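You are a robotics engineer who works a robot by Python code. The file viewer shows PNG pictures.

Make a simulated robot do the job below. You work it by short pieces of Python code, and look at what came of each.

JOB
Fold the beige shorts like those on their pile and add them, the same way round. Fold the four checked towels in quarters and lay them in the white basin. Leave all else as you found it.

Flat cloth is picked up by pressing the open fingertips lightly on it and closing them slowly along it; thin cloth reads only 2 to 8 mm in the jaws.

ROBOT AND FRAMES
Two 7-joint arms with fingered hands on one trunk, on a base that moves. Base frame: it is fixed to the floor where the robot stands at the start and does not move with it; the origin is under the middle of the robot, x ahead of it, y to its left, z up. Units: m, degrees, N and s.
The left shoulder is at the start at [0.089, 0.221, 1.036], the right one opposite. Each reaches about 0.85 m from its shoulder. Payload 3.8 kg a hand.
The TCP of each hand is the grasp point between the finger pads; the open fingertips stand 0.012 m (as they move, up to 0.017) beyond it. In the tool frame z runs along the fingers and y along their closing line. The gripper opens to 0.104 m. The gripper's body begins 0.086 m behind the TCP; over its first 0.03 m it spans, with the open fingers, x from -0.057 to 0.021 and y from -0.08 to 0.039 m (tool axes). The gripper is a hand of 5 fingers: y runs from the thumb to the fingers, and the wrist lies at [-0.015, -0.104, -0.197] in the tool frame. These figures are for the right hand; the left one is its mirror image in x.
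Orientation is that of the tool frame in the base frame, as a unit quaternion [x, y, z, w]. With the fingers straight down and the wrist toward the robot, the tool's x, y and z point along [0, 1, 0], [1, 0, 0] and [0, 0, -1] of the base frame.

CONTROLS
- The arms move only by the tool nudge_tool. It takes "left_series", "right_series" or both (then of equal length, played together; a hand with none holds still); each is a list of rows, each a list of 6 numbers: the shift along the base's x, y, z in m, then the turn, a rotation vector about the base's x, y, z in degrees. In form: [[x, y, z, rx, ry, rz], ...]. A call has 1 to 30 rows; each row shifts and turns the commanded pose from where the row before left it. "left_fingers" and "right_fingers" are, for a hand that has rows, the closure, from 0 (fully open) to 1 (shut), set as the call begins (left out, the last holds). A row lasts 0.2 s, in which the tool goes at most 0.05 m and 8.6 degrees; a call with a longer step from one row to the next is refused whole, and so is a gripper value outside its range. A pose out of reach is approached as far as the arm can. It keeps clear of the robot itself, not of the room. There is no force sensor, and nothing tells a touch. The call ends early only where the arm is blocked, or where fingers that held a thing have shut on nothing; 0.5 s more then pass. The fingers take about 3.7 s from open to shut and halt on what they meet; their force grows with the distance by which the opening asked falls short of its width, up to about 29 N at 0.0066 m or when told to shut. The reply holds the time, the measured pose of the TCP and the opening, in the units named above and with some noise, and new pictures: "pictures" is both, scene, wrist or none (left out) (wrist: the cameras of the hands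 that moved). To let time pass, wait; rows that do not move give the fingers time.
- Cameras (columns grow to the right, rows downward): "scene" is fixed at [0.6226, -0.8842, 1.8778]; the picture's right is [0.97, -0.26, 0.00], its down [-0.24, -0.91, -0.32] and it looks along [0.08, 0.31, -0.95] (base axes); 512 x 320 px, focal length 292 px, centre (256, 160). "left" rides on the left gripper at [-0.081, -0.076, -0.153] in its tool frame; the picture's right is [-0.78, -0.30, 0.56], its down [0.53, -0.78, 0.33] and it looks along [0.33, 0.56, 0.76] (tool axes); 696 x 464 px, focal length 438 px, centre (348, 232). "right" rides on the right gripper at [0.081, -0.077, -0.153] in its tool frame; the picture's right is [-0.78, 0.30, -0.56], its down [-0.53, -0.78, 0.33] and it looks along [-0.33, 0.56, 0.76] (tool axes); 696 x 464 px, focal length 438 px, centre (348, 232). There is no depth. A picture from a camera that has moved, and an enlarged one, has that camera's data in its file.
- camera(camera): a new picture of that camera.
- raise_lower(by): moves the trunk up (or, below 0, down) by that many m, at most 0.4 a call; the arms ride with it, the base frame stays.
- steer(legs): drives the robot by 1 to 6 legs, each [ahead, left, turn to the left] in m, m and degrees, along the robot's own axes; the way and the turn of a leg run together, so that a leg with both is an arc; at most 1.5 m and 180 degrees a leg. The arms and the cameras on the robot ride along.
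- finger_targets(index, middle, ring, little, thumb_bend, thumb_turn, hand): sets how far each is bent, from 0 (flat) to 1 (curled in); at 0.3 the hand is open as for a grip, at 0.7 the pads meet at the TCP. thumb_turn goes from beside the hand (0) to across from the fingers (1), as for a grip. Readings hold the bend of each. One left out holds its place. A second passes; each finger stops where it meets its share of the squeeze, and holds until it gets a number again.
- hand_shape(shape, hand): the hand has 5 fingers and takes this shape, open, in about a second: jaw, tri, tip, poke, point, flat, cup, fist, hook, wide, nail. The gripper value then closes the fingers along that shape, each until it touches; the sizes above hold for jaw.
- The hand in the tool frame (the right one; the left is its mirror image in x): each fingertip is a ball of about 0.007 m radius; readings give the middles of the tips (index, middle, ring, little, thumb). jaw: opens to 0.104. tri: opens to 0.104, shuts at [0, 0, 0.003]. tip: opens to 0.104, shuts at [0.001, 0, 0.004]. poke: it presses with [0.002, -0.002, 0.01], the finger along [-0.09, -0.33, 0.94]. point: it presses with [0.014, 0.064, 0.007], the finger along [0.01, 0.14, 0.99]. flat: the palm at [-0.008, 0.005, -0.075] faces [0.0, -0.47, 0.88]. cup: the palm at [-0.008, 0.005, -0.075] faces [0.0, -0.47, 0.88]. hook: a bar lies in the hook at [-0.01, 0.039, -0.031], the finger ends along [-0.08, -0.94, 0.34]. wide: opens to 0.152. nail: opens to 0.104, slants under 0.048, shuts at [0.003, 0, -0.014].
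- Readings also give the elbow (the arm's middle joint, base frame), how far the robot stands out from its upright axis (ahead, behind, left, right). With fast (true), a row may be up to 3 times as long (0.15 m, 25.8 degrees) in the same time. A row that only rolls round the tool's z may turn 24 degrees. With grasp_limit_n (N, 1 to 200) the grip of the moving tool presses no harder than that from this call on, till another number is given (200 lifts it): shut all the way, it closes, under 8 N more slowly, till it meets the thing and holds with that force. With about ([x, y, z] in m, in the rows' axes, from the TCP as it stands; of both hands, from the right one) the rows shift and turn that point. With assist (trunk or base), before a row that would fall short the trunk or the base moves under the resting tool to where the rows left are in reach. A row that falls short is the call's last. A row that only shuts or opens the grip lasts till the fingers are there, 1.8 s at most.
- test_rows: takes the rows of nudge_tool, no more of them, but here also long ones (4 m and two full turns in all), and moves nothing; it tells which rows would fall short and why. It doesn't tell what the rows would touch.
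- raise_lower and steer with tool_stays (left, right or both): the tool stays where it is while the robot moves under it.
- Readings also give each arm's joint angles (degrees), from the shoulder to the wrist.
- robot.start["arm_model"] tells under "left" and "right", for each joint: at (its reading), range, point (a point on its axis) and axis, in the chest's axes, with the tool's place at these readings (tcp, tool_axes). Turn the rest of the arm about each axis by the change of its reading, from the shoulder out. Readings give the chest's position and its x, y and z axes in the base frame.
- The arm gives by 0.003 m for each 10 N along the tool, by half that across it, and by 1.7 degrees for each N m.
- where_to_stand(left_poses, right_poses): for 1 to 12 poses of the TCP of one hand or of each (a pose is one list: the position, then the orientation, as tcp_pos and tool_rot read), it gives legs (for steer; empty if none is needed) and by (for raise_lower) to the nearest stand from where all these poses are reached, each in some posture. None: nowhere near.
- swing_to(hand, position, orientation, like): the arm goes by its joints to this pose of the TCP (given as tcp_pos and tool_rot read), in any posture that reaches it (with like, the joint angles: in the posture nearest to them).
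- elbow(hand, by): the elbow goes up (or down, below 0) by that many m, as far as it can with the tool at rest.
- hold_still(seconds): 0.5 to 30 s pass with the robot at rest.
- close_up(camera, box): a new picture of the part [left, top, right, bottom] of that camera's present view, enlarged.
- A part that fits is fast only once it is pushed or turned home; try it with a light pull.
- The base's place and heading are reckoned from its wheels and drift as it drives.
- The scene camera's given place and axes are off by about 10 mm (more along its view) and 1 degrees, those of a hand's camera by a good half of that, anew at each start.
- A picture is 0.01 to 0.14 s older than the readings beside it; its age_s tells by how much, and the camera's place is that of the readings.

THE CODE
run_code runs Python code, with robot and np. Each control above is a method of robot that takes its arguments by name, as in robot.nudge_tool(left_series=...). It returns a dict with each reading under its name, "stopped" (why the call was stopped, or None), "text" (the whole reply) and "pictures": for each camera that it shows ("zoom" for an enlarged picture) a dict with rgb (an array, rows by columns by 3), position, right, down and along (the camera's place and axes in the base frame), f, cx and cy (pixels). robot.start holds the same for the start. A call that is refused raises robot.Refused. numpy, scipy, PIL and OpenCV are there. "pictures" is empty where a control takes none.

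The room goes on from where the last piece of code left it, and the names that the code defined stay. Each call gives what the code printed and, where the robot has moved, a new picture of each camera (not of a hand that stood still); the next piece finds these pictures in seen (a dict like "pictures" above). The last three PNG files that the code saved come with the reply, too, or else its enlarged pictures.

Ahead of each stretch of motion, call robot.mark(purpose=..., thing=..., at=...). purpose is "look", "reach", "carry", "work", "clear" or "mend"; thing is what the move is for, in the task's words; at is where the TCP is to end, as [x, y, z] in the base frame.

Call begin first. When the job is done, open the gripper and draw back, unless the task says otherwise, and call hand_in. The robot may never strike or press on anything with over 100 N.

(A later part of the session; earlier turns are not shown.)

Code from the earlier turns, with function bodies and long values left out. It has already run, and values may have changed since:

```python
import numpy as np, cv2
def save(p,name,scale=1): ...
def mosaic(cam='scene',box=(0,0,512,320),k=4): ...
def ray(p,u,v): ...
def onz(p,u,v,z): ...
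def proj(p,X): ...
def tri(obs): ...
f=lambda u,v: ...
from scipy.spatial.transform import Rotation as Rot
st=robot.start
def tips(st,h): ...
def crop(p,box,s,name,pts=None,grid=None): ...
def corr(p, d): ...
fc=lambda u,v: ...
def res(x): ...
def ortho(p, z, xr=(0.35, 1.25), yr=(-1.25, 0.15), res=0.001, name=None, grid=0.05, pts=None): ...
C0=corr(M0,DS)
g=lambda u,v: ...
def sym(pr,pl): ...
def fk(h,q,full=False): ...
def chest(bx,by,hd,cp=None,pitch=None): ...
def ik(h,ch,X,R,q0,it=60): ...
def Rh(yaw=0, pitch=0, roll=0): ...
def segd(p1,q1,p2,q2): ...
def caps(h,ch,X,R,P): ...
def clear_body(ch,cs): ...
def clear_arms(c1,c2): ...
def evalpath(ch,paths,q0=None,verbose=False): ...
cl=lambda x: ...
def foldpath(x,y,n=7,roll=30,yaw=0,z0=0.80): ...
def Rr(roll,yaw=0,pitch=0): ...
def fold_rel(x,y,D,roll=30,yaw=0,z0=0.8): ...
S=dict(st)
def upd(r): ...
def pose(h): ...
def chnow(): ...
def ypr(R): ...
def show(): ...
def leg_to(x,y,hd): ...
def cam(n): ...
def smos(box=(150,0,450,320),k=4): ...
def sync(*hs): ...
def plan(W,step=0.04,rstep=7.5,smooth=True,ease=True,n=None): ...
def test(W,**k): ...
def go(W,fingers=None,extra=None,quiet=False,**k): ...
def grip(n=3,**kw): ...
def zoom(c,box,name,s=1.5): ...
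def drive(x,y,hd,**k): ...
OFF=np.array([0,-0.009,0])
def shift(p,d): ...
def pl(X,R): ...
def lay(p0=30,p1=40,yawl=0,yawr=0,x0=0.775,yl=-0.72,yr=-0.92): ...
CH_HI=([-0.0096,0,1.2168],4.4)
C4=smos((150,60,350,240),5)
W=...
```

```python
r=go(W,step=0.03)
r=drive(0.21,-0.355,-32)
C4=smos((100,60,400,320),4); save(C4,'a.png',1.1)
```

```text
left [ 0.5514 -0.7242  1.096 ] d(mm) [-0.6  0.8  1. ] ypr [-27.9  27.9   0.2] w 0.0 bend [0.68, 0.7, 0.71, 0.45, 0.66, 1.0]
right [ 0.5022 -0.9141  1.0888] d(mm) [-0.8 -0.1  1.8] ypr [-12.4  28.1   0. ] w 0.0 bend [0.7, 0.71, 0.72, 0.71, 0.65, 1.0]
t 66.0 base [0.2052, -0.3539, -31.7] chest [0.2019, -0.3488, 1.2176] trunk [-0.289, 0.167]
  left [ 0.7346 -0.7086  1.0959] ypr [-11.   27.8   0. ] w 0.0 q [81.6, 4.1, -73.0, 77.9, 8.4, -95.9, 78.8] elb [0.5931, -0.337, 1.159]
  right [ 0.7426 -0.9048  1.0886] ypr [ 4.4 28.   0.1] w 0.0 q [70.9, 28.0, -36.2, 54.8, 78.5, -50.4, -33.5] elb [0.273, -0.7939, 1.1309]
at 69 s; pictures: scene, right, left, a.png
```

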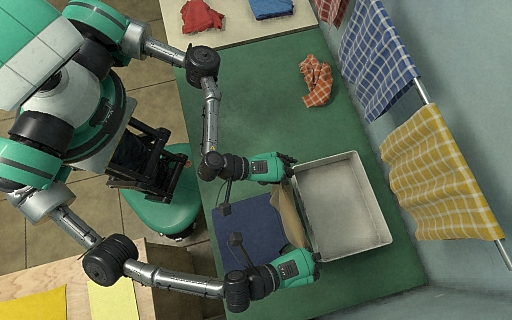

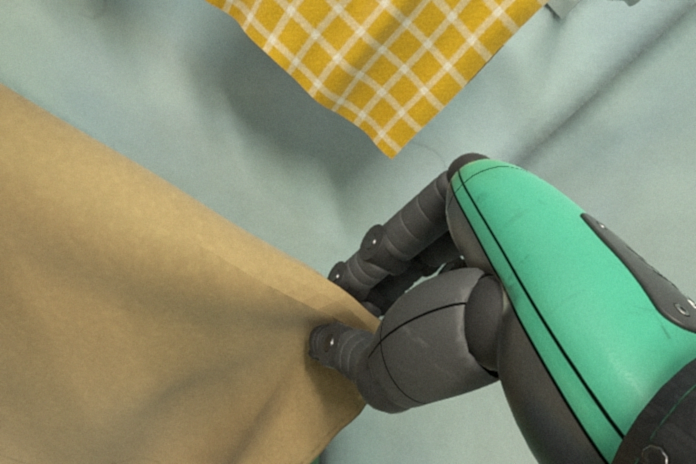

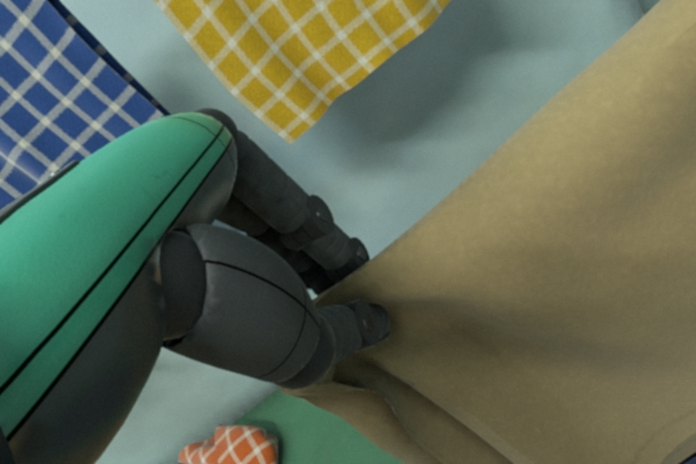

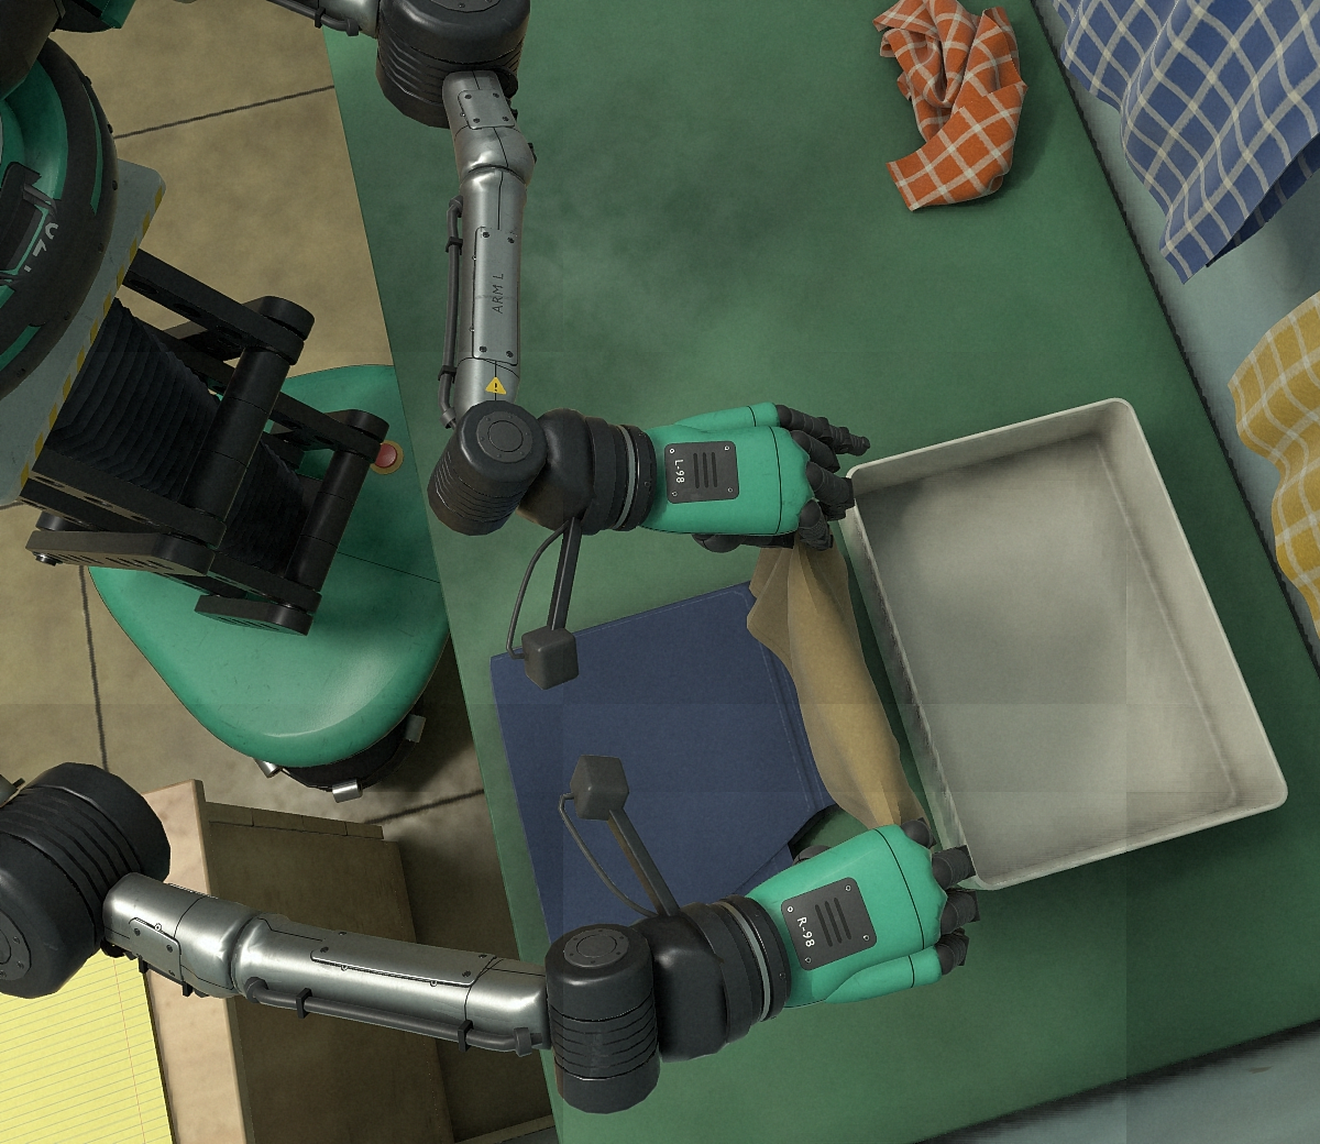

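```python
R6=cam('right');L6=cam('left'); C6=C4; S6=dict(S)
def offs(C,X,uv):
    return (np.array(X)-onz(C,*uv,X[2])).round(4)
print('little',offs(C4,tips(S,'left')[3],(860/1.1,445/1.1)))
# camera cubes as markers
def cube(s,h,c): return np.array(s[h+'_tcp_pos'])+Rot.from_quat(s[h+'_tool_rot']).apply(np.array(c)*[1 if h=='right' else -1,1,1])
cc=[0.081+0.33*0.016,-0.077-0.56*0.016,-0.153-0.76*0.016]
print('start',offs(C0,cube(st,'left',cc),(504,73)),offs(C0,cube(st,'right',cc),(446,341)))
print('now',offs(C4,cube(S,'left',cc),(551/1.1,656/1.1)),offs(C4,cube(S,'right',cc),(598/1.1,787/1.1)))
print('yellow R',tri([(C0,1670,962),(shift(R6,-OFF),391.5,158)]),'yellow L',tri([(C0,1517,589),(shift(L6,-OFF),291,143)]))
```

```text
little [-0.0072 -0.0071  0.    ]
start [-0.0021 -0.0059  0.    ] [ 0.0019 -0.0066  0.    ]
now [-0.0062 -0.0067  0.    ] [ 0.0005 -0.0036  0.    ]
yellow R (array([ 1.03131579, -0.9388196 ,  1.08275848]), array([0.0008, 0.0008])) yellow L (array([ 1.02361348, -0.67850499,  1.10153695]), array([0.0007, 0.0007]))
at 69 s; pictures: none, as the robot has not moved
```

```python
sync()
def both(pts,dx=0.011,dz=-0.007,dy=-0.194,yl=-12,yr=4):
    return {'left':[([x,y,z],Rh(yl,p)) for x,y,z,p in pts],'right':[([x+dx,y+dy,z+dz],Rh(yr,p)) for x,y,z,p in pts]}
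W=both([(0.765,-0.714,1.082,30),(0.757,-0.715,1.05,31),(0.70,-0.717,1.0,33),(0.64,-0.72,0.945,36)])
W2=both([(0.765,-0.714,1.082,30),(0.757,-0.715,1.05,31),(0.70,-0.717,1.0,33),(0.64,-0.72,0.945,36),(0.57,-0.723,0.88,40),(0.524,-0.725,0.835,42),(0.47,-0.725,0.87,42)],yl=-14)
test(W2)
```

```text
rows 13 | left hand would fall short: row 12, 13 (row 12: the arm would meet the robot's body; short by 0.023 m and 0.0 degrees; no clear posture reaches the last pose from here; it does with the base -0.071 m ahead and -0.071 to the left; it does with the tool turned by [4.0, 15.0, 0.0] degrees about the base axes; with assist the robot looks for a place from which the rows are in reach)
{'err': 0.0, 'body': -0.029, 'arms': 0.035, 'elb': 42.204, 'zmin': 0.905, 'lim': 1.095}
at 69 s; pictures: scene
```

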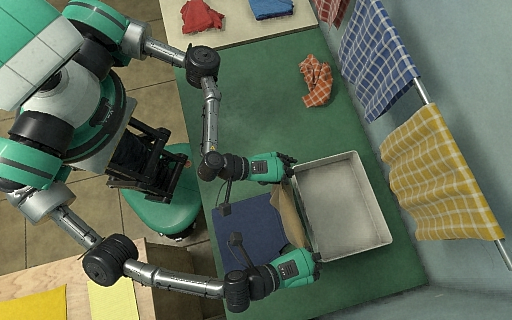

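```python
W2=both([(0.765,-0.714,1.082,30),(0.757,-0.715,1.05,31),(0.70,-0.717,1.0,33),(0.64,-0.72,0.945,36),(0.57,-0.723,0.88,39),(0.524,-0.725,0.835,40),(0.495,-0.725,0.855,30),(0.485,-0.72,0.92,22)],yl=-14)
test(W2)
W=both([(0.765,-0.714,1.082,30),(0.757,-0.715,1.05,31),(0.70,-0.717,1.0,33),(0.64,-0.72,0.945,36)],yl=-14)
r=go(W,step=0.022)
C4=smos((150,130,350,320),5); save(C4,'a.png',1.3)
```

```text
rows 14 | every row is in reach
{'err': 0.0, 'body': -0.003, 'arms': 0.034, 'elb': 42.457, 'zmin': 0.919, 'lim': 2.407}
left [ 0.6399 -0.7197  0.9449] d(mm) [-0.1  0.3 -0.1] ypr [-14.1  36.1   0.1] w 0.0 bend [0.68, 0.7, 0.71, 0.45, 0.66, 1.0]
right [ 0.6506 -0.9141  0.9386] d(mm) [-0.4 -0.1  0.6] ypr [ 4.  35.9 -0.3] w 0.0 bend [0.7, 0.71, 0.72, 0.71, 0.64, 1.0]
at 72 s; pictures: scene, right, left, a.png
```

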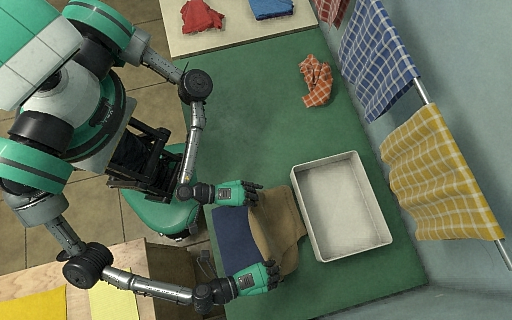

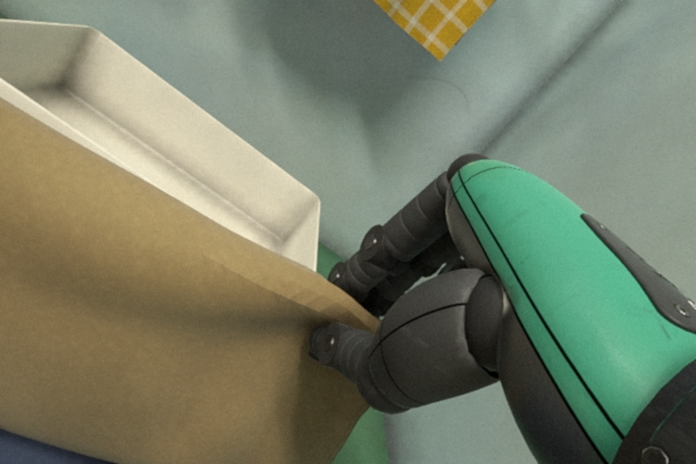

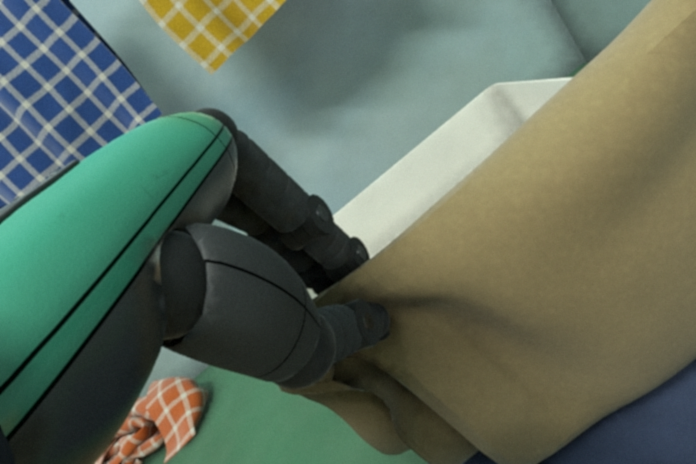

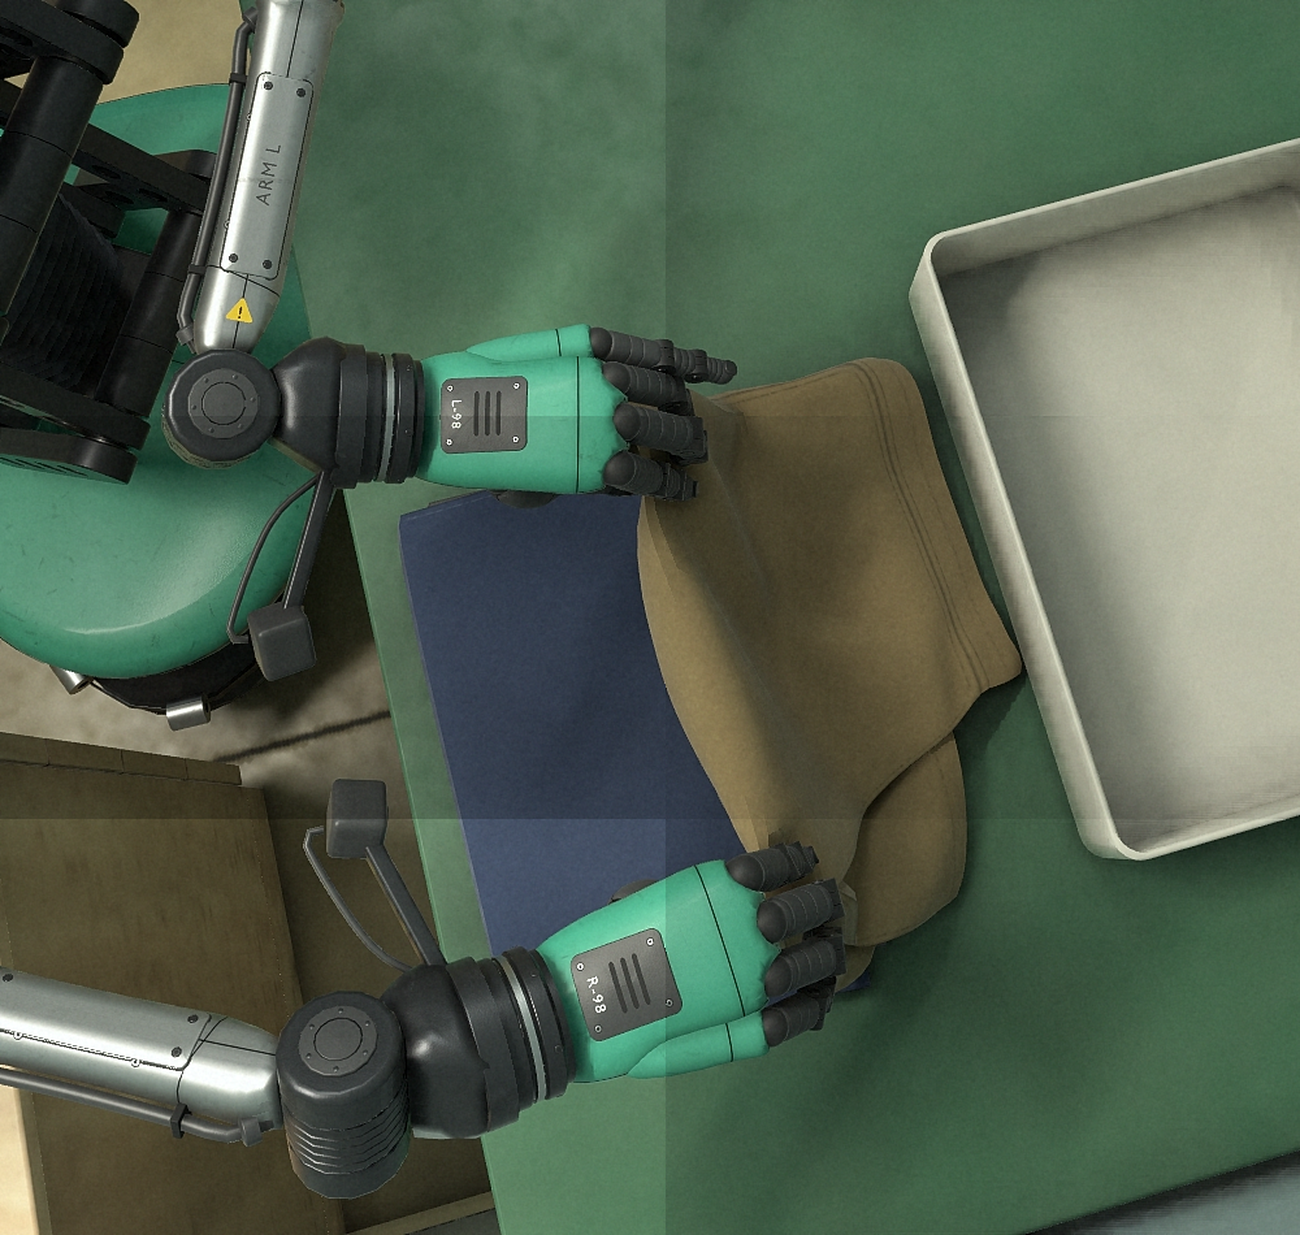

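```python
W=both([(0.585,-0.723,0.912,38),(0.545,-0.725,0.868,40),(0.527,-0.726,0.838,40)],yl=-14)
r=go(W,step=0.02)
C4=smos((150,130,350,320),5); save(C4,'a.png',1.3)
ortho(C4,0.805,(0.42,0.86),(-1.05,-0.6),0.0006,name='b.png');
```

```text
left [ 0.5266 -0.7258  0.8401] d(mm) [-0.4  0.2  2.1] ypr [-13.6  40.2  -0.2] w 0.0 bend [0.68, 0.7, 0.71, 0.45, 0.66, 1.0]
right [ 0.5383 -0.9202  0.8321] d(mm) [ 0.3 -0.2  1.1] ypr [ 4.2 40.  -0.2] w 0.0 bend [0.7, 0.71, 0.72, 0.71, 0.64, 1.0]
at 75 s; pictures: scene, right, left, a.png, b.png
```

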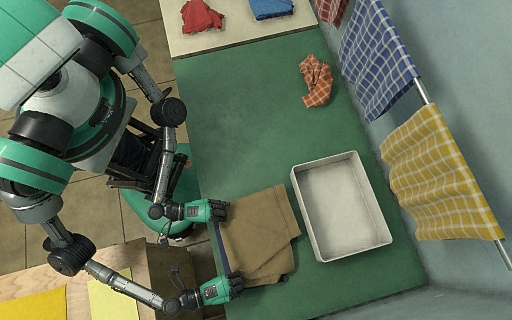

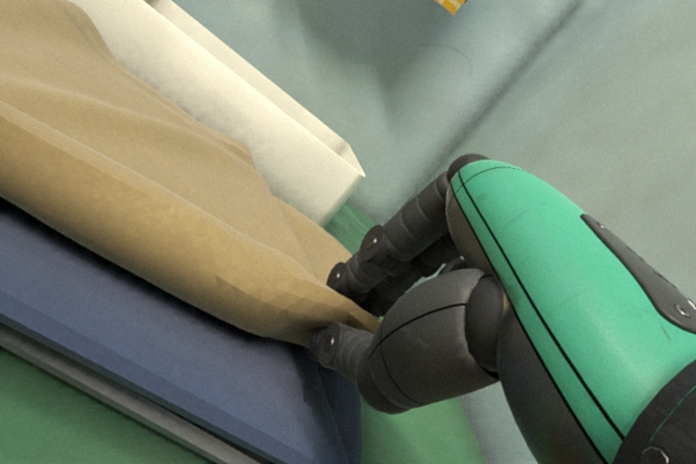

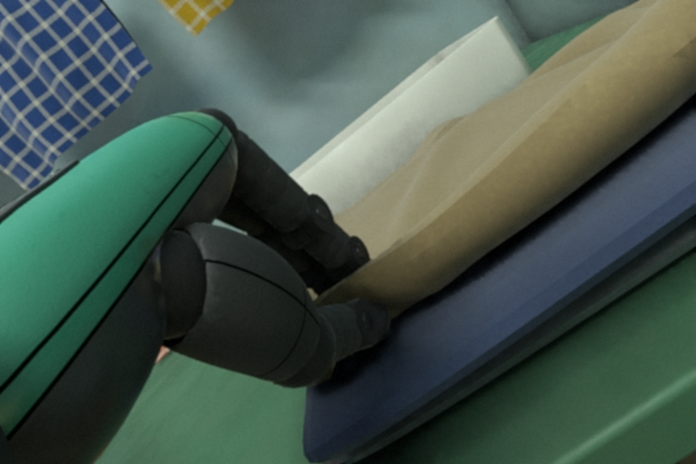

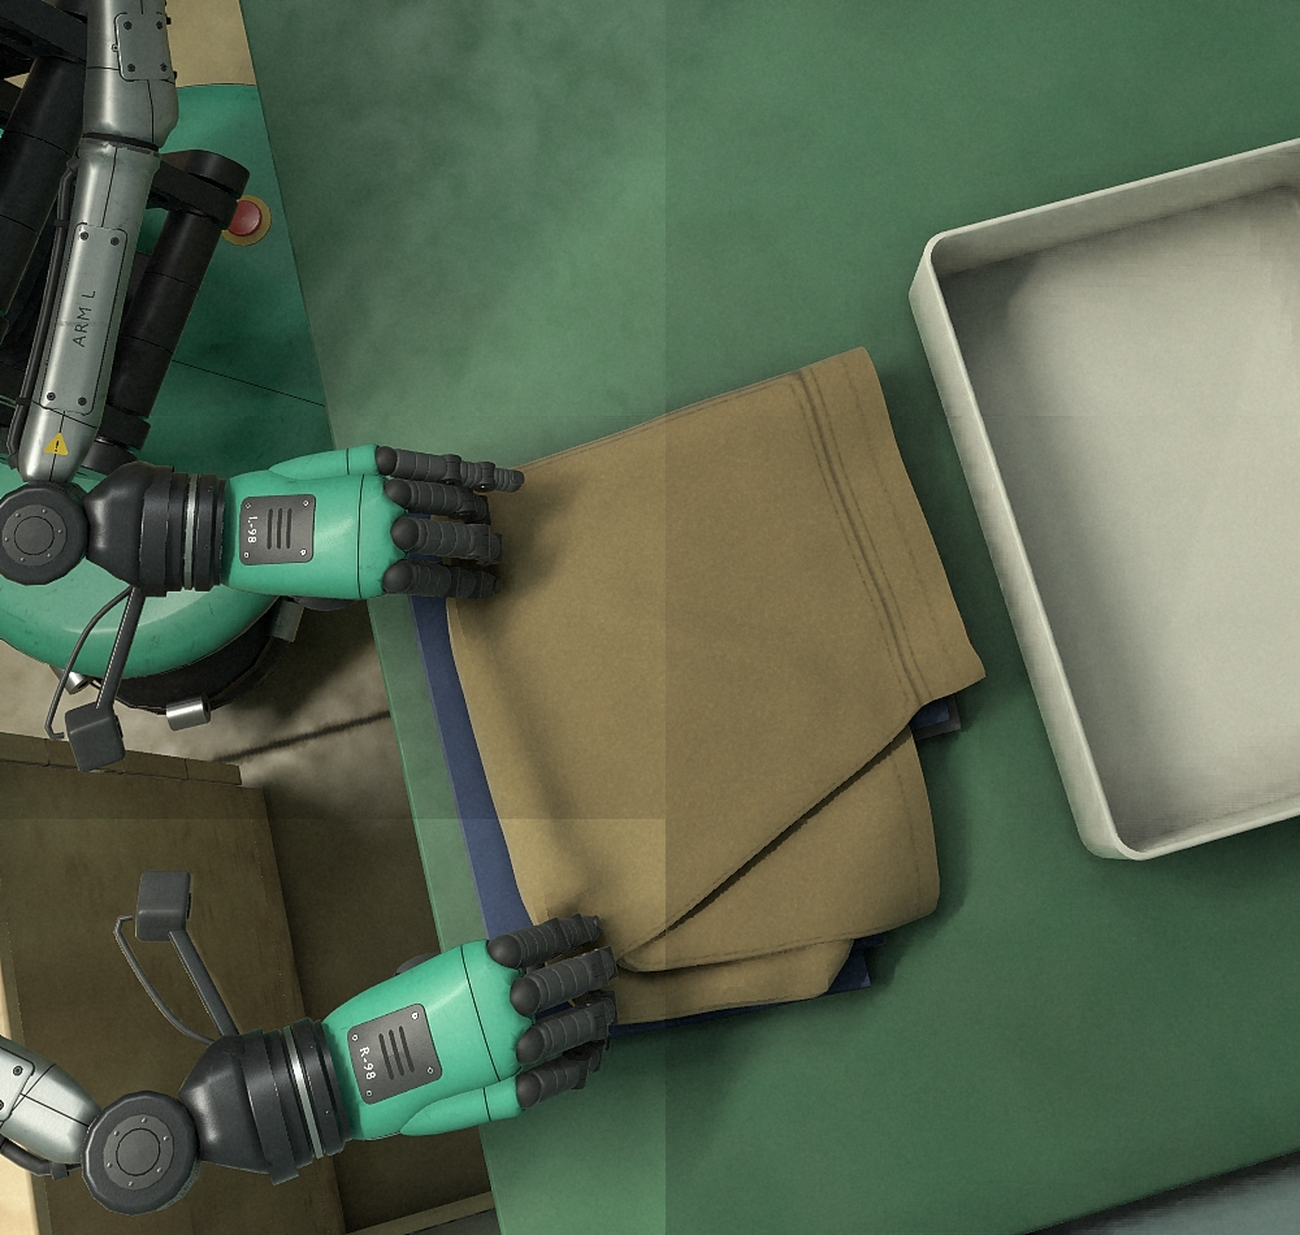

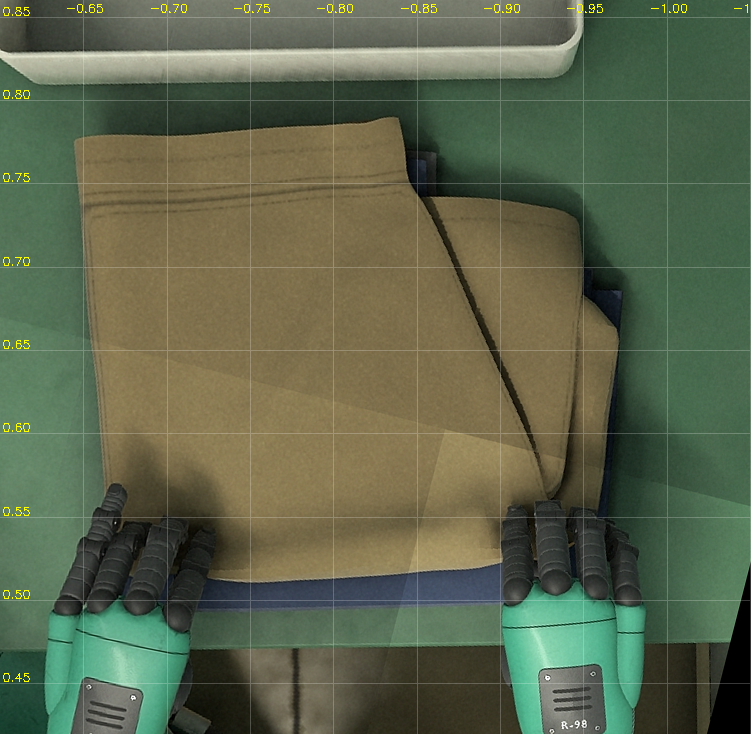

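```python
zoom('scene',[245,245,305,300],'a.png',2.5);
zoom('right',[180,100,460,300],'b.png',1.6);
```

```text
at 75 s; pictures: a.png, b.png
```

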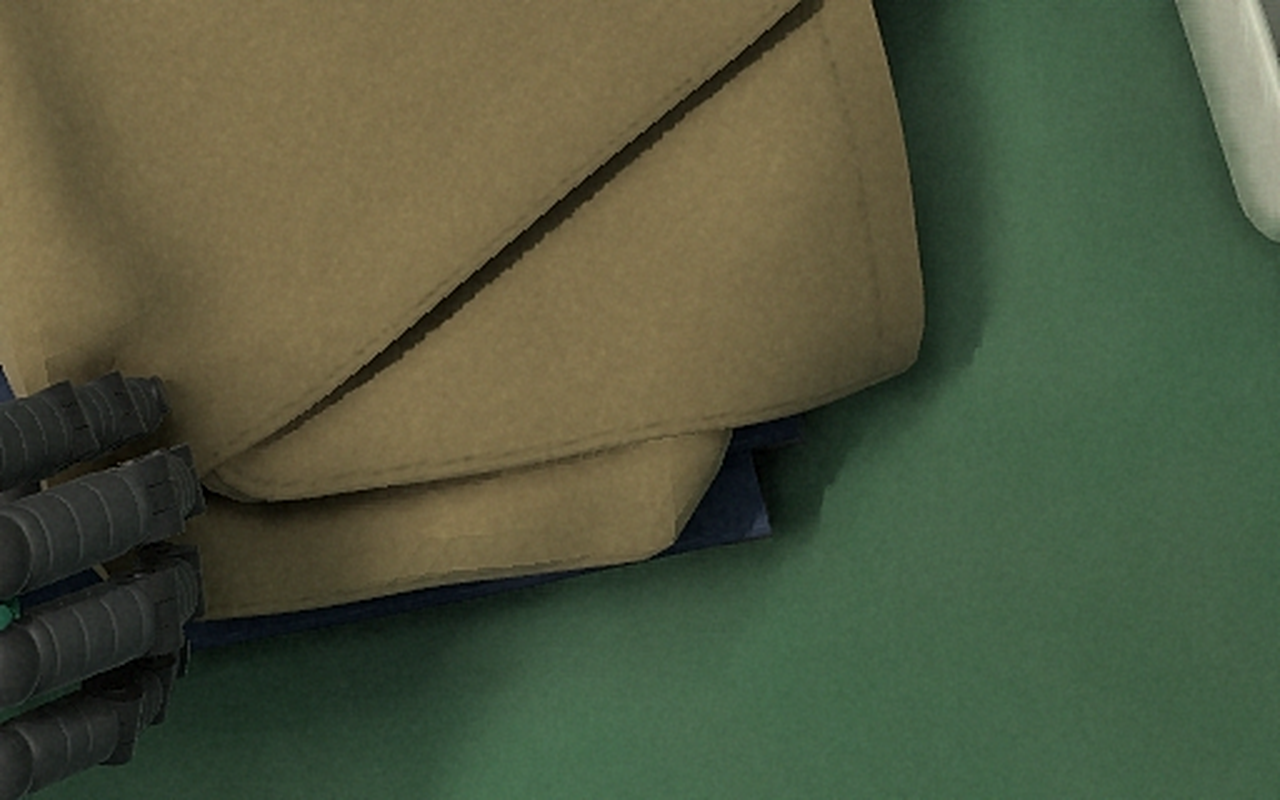

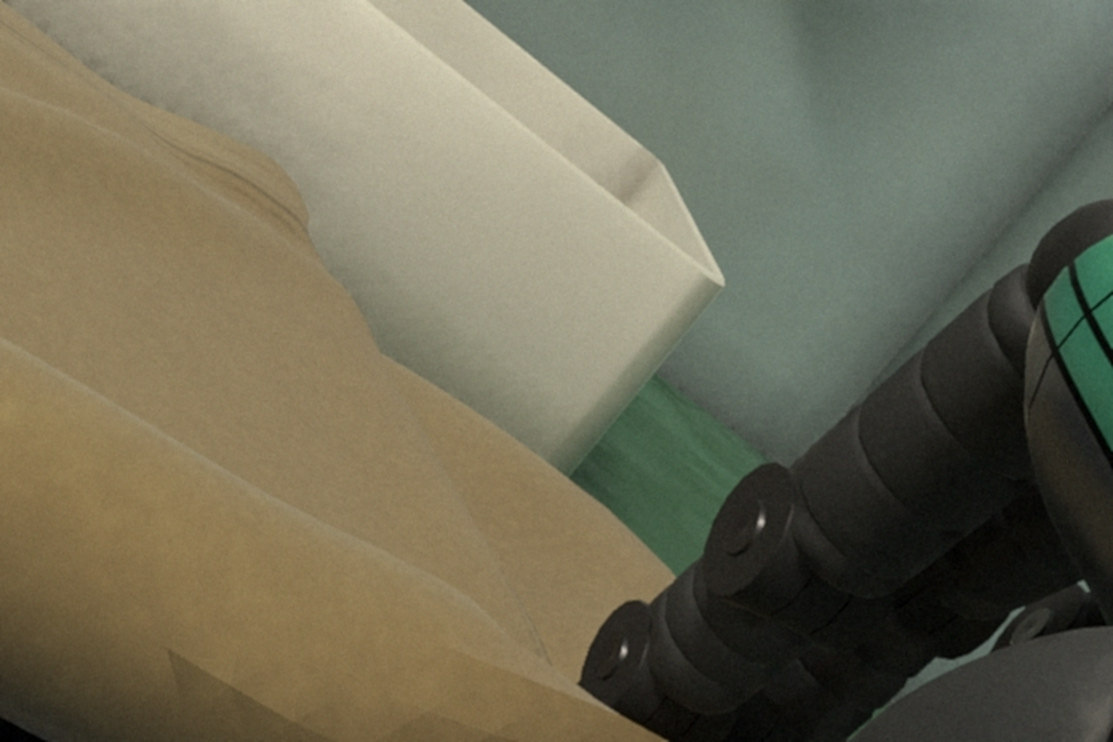

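```python
robot.mark(purpose='mend',thing='beige shorts',at=[0.67,-0.917,0.975])
W=both([(0.575,-0.727,0.892,38),(0.655,-0.727,0.965,35),(0.738,-0.726,1.015,32)],yl=-14)
r=go(W,step=0.03)
C4=smos((200,160,350,320),5); save(C4,'a.png',1.3)
```

```text
left [ 0.7379 -0.7253  1.0154] d(mm) [-0.1  0.7  0.4] ypr [-14.2  32.1   0.2] w 0.0 bend [0.68, 0.7, 0.71, 0.45, 0.66, 1.0]
right [ 0.7494 -0.92    1.008 ] d(mm) [ 0.4 -0.  -0. ] ypr [ 4.2 31.8 -0.1] w 0.0 bend [0.7, 0.71, 0.72, 0.71, 0.64, 1.0]
at 79 s; pictures: scene, right, left, a.png
```

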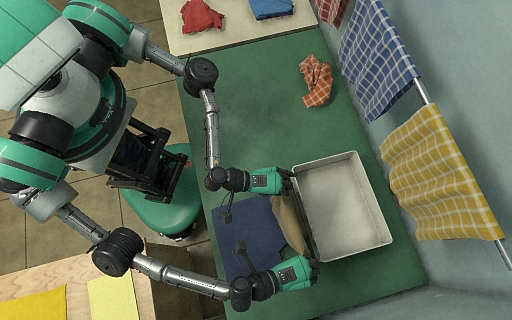

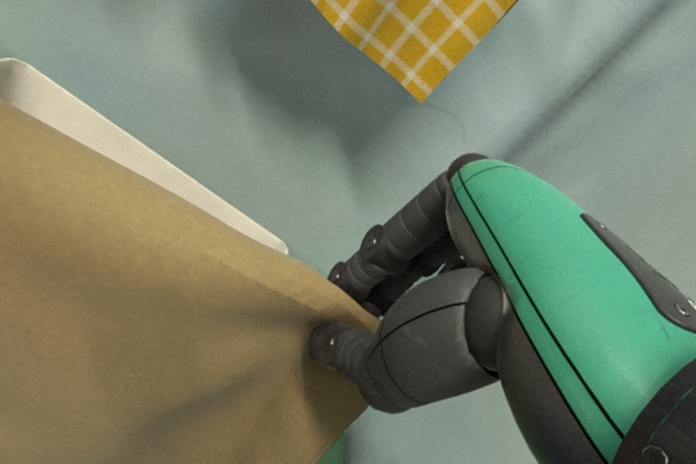

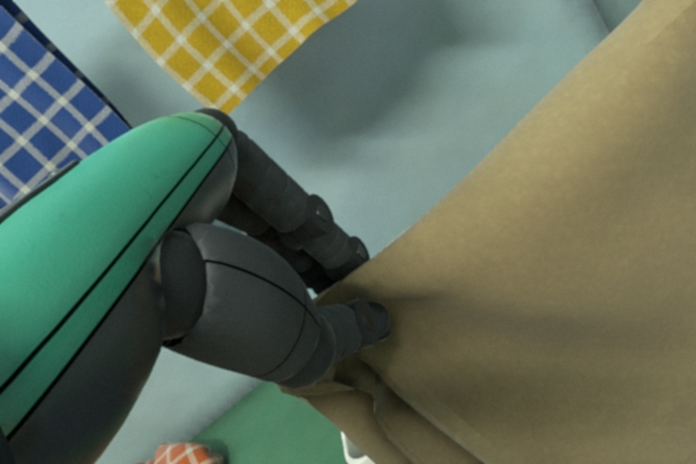

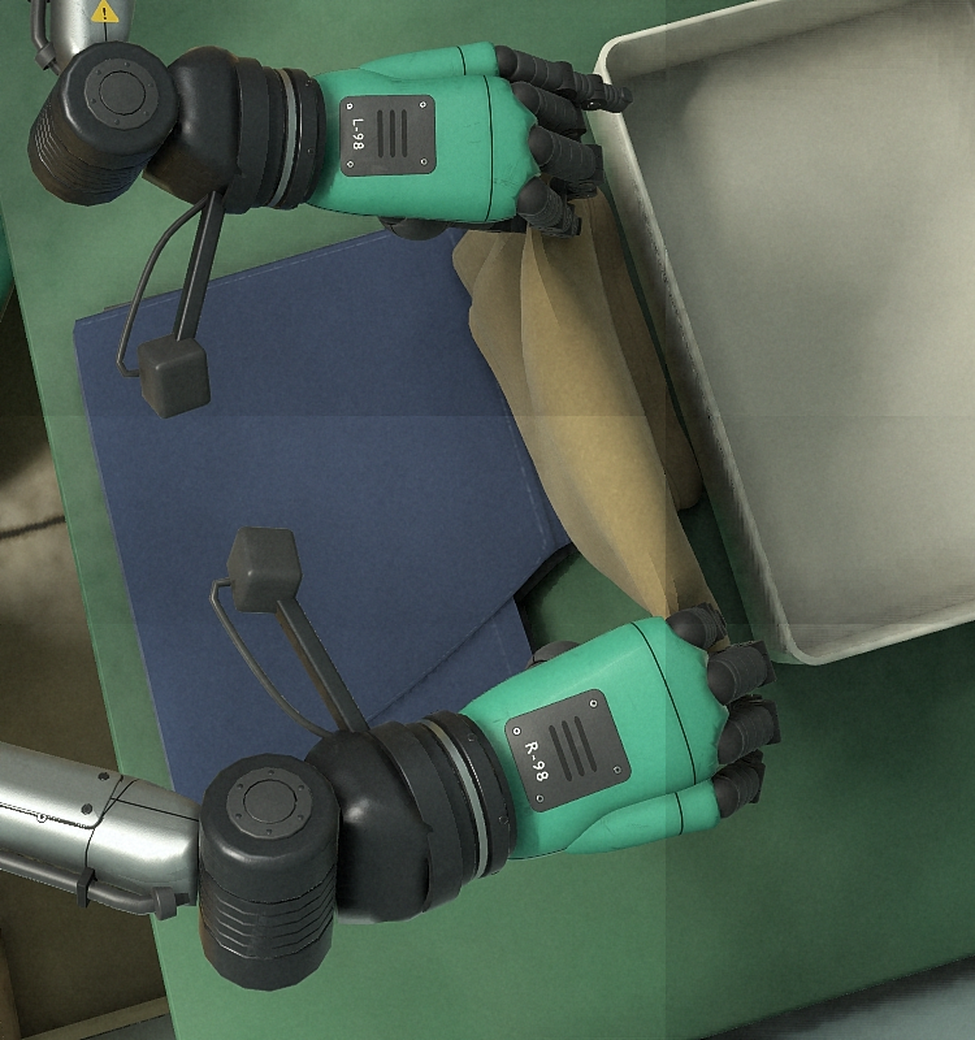

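```python
W=both([(0.734,-0.726,0.985,33),(0.70,-0.726,0.974,34),(0.652,-0.728,0.968,36),(0.60,-0.73,0.925,38)],yl=-14)
r=go(W,step=0.02)
C4=smos((200,160,350,320),5); save(C4,'a.png',1.3)
```

```text
left [ 0.5998 -0.7299  0.9253] d(mm) [-0.2  0.1  0.3] ypr [-14.1  38.    0.4] w 0.0 bend [0.68, 0.7, 0.71, 0.45, 0.66, 1.0]
right [ 0.6109 -0.9249  0.9182] d(mm) [-0.1 -0.9  0.2] ypr [ 3.9 37.9 -0.2] w 0.0 bend [0.7, 0.71, 0.72, 0.71, 0.64, 1.0]
at 84 s; pictures: scene, right, left, a.png
```

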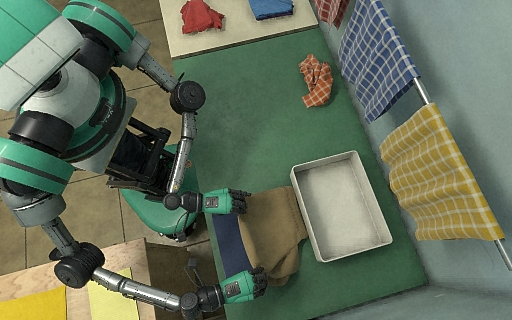

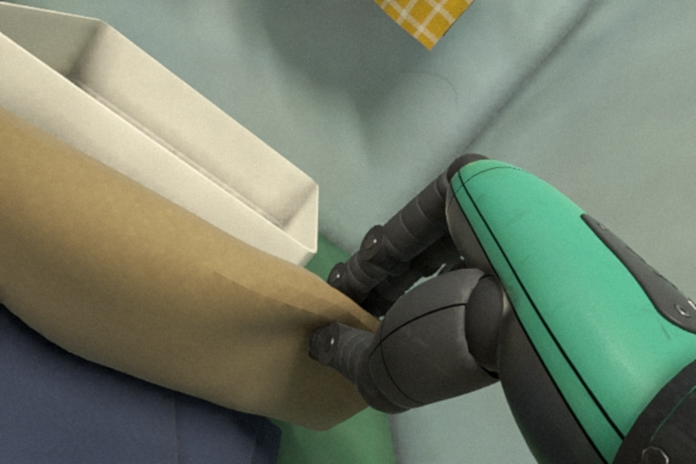

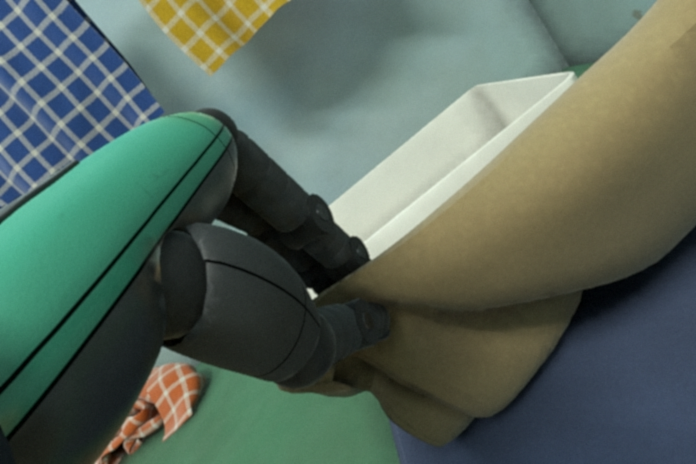

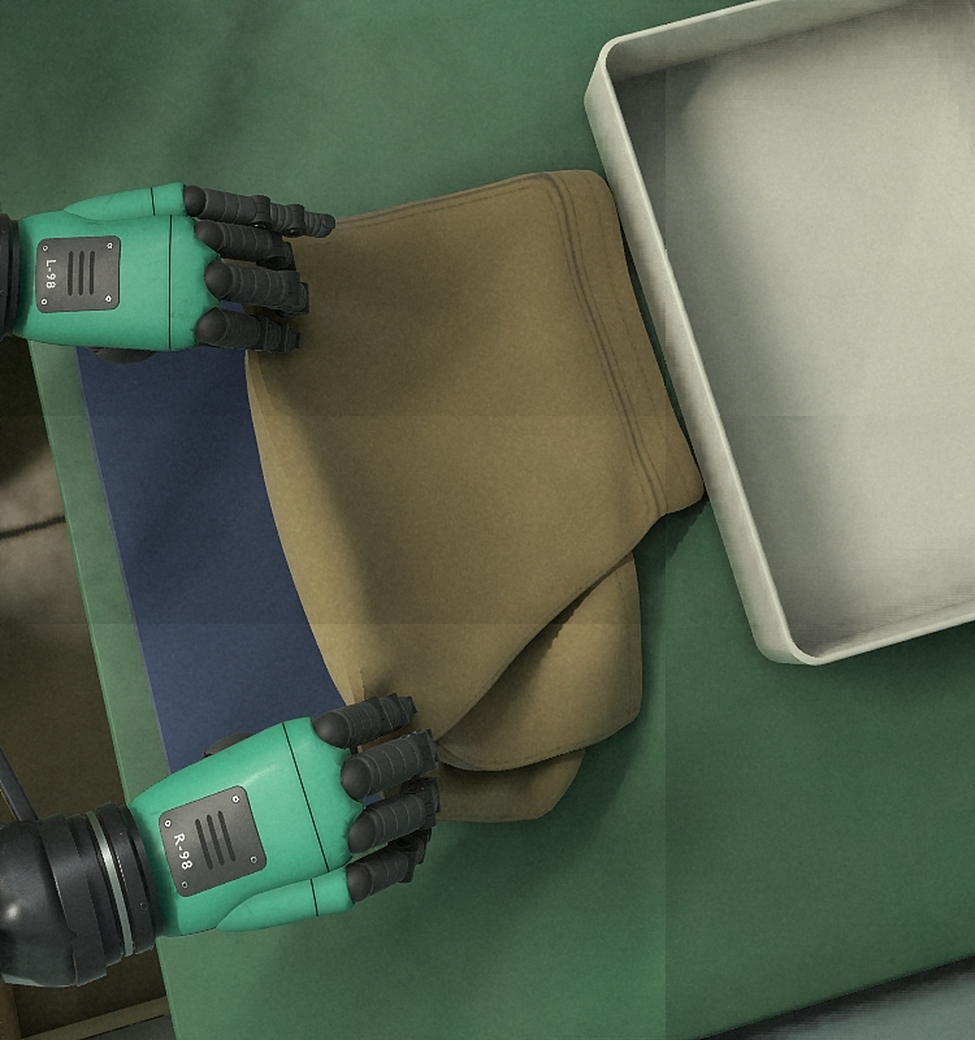

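```python
robot.mark(purpose='carry',thing='beige shorts',at=[0.523,-0.927,0.836])
W=both([(0.555,-0.732,0.90,38),(0.522,-0.733,0.866,38),(0.511,-0.733,0.843,38)],yl=-15)
test(W)
r=go(W,step=0.018)
C4=smos((150,130,350,320),5); save(C4,'a.png',1.3)
ortho(C4,0.805,(0.42,0.86),(-1.05,-0.6),0.0006,name='b.png');
zoom('scene',[245,245,305,300],'c.png',2);
```

```text
rows 5 | every row is in reach
{'err': 0.0, 'body': 0.006, 'arms': 0.043, 'elb': 62.313, 'zmin': 0.927, 'lim': 4.078}
left [ 0.5108 -0.7328  0.8439] d(mm) [-0.2  0.2  0.9] ypr [-15.1  38.1   0.2] w 0.0 bend [0.68, 0.7, 0.71, 0.45, 0.66, 1.0]
right [ 0.5222 -0.9274  0.836 ] d(mm) [ 0.2 -0.4 -0. ] ypr [ 4.1 37.8 -0.2] w 0.0 bend [0.7, 0.71, 0.72, 0.71, 0.64, 1.0]
at 86 s; pictures: scene, right, left, a.png, b.png, c.png
```

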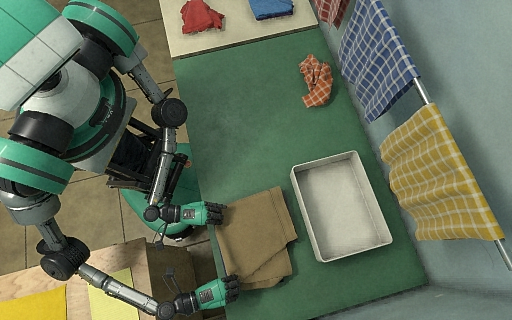

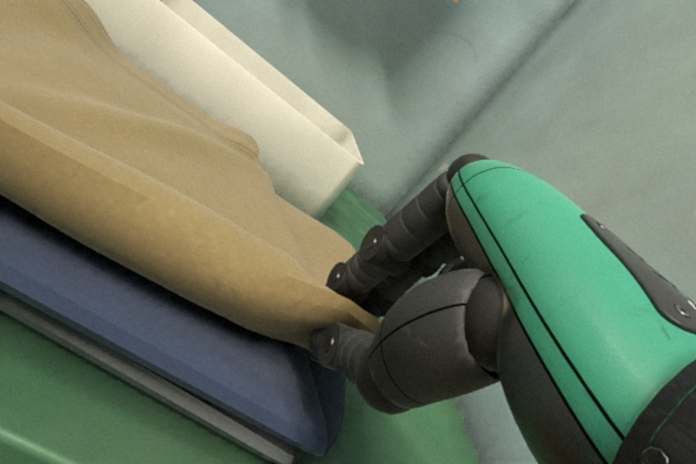

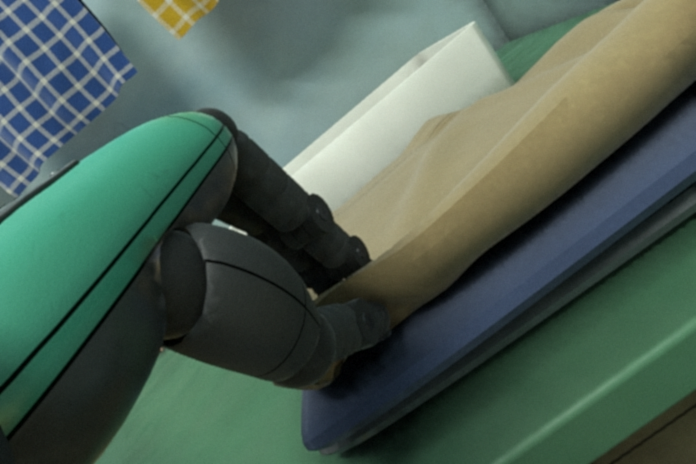

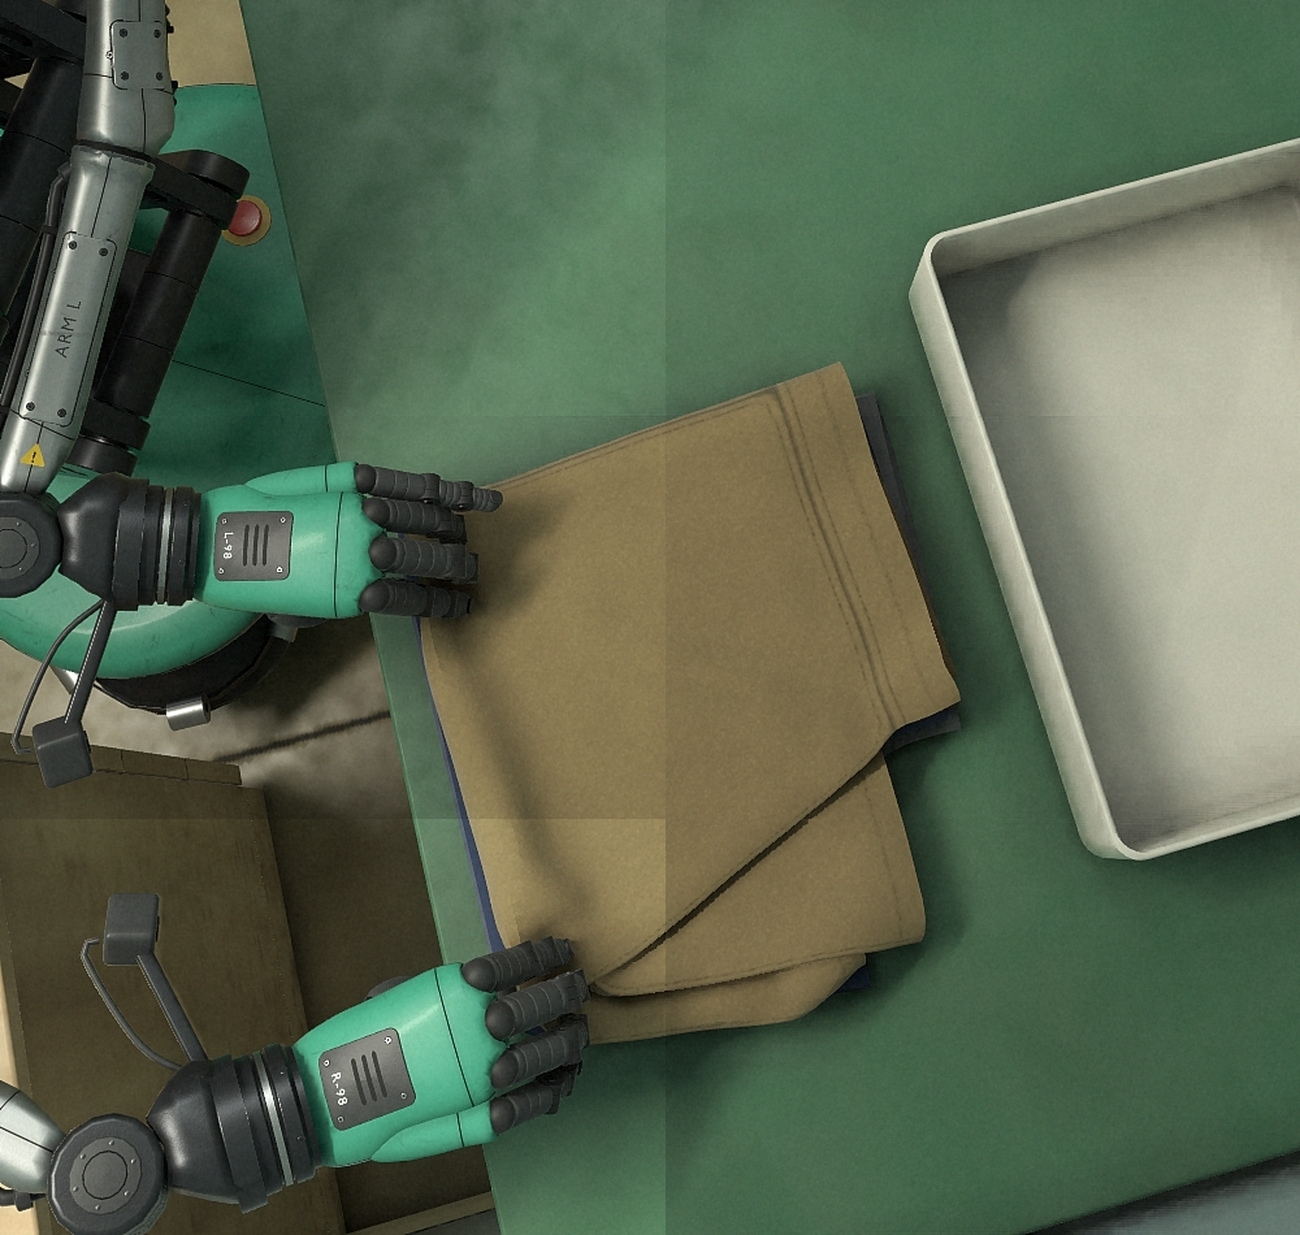

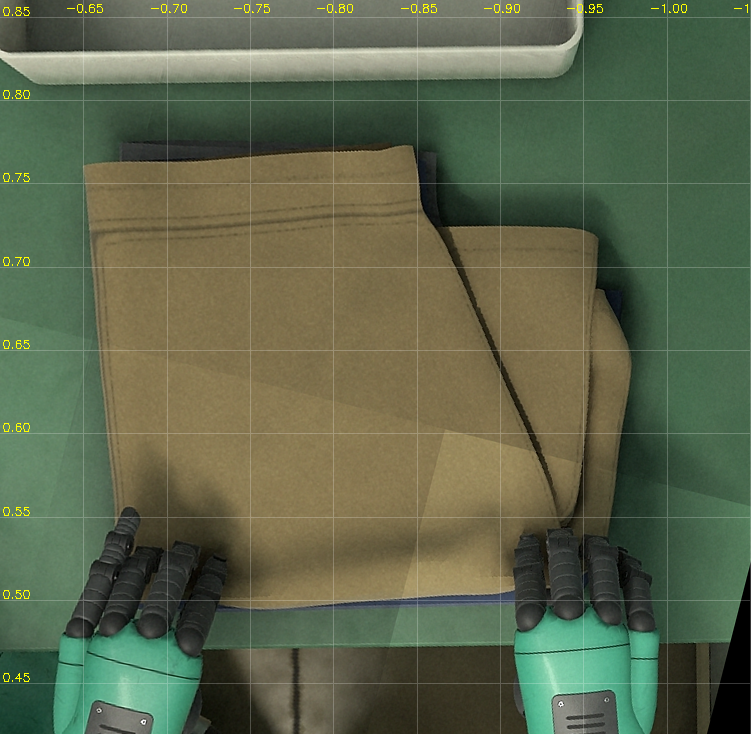

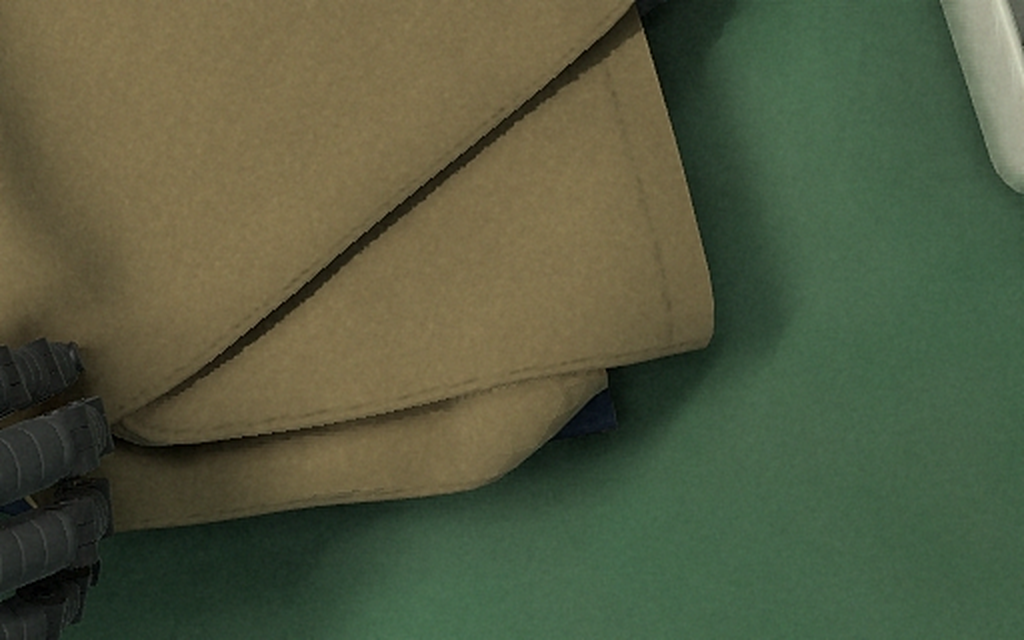

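```python
robot.mark(purpose='clear',thing='beige shorts',at=[0.50,-0.92,0.95])
r=grip(n=1,left=0.62,right=0.62)
W=both([(0.494,-0.733,0.857,29),(0.487,-0.728,0.89,24),(0.52,-0.70,0.97,24)],yl=-15)
test(W)
r=go(W,step=0.025)
C4=smos((150,130,350,320),5); save(C4,'a.png',1.3)
```

```text
left [ 0.5102 -0.733   0.844 ] d(mm) [-0.8  0.   1. ] w 0.0398 bend [0.55, 0.55, 0.55, 0.55, 0.54, 1.0] t 87.5
right [ 0.5221 -0.9276  0.8364] d(mm) [ 0.1 -0.6  0.4] w 0.0396 bend [0.55, 0.54, 0.55, 0.55, 0.55, 1.0] t 87.5
rows 6 | every row is in reach
{'err': 0.0, 'body': 0.009, 'arms': 0.038, 'elb': 64.523, 'zmin': 0.941, 'lim': 3.935}
left [ 0.5195 -0.6989  0.9705] d(mm) [-0.5  1.1  0.5] ypr [-15.2  24.2   0.1] w 0.0401 bend [0.55, 0.55, 0.55, 0.55, 0.54, 1.0]
right [ 0.5309 -0.8947  0.9644] d(mm) [-0.1 -0.7  1.4] ypr [ 3.8 23.9 -0.1] w 0.0398 bend [0.55, 0.55, 0.55, 0.55, 0.55, 1.0]
at 90 s; pictures: scene, right, left, a.png
```

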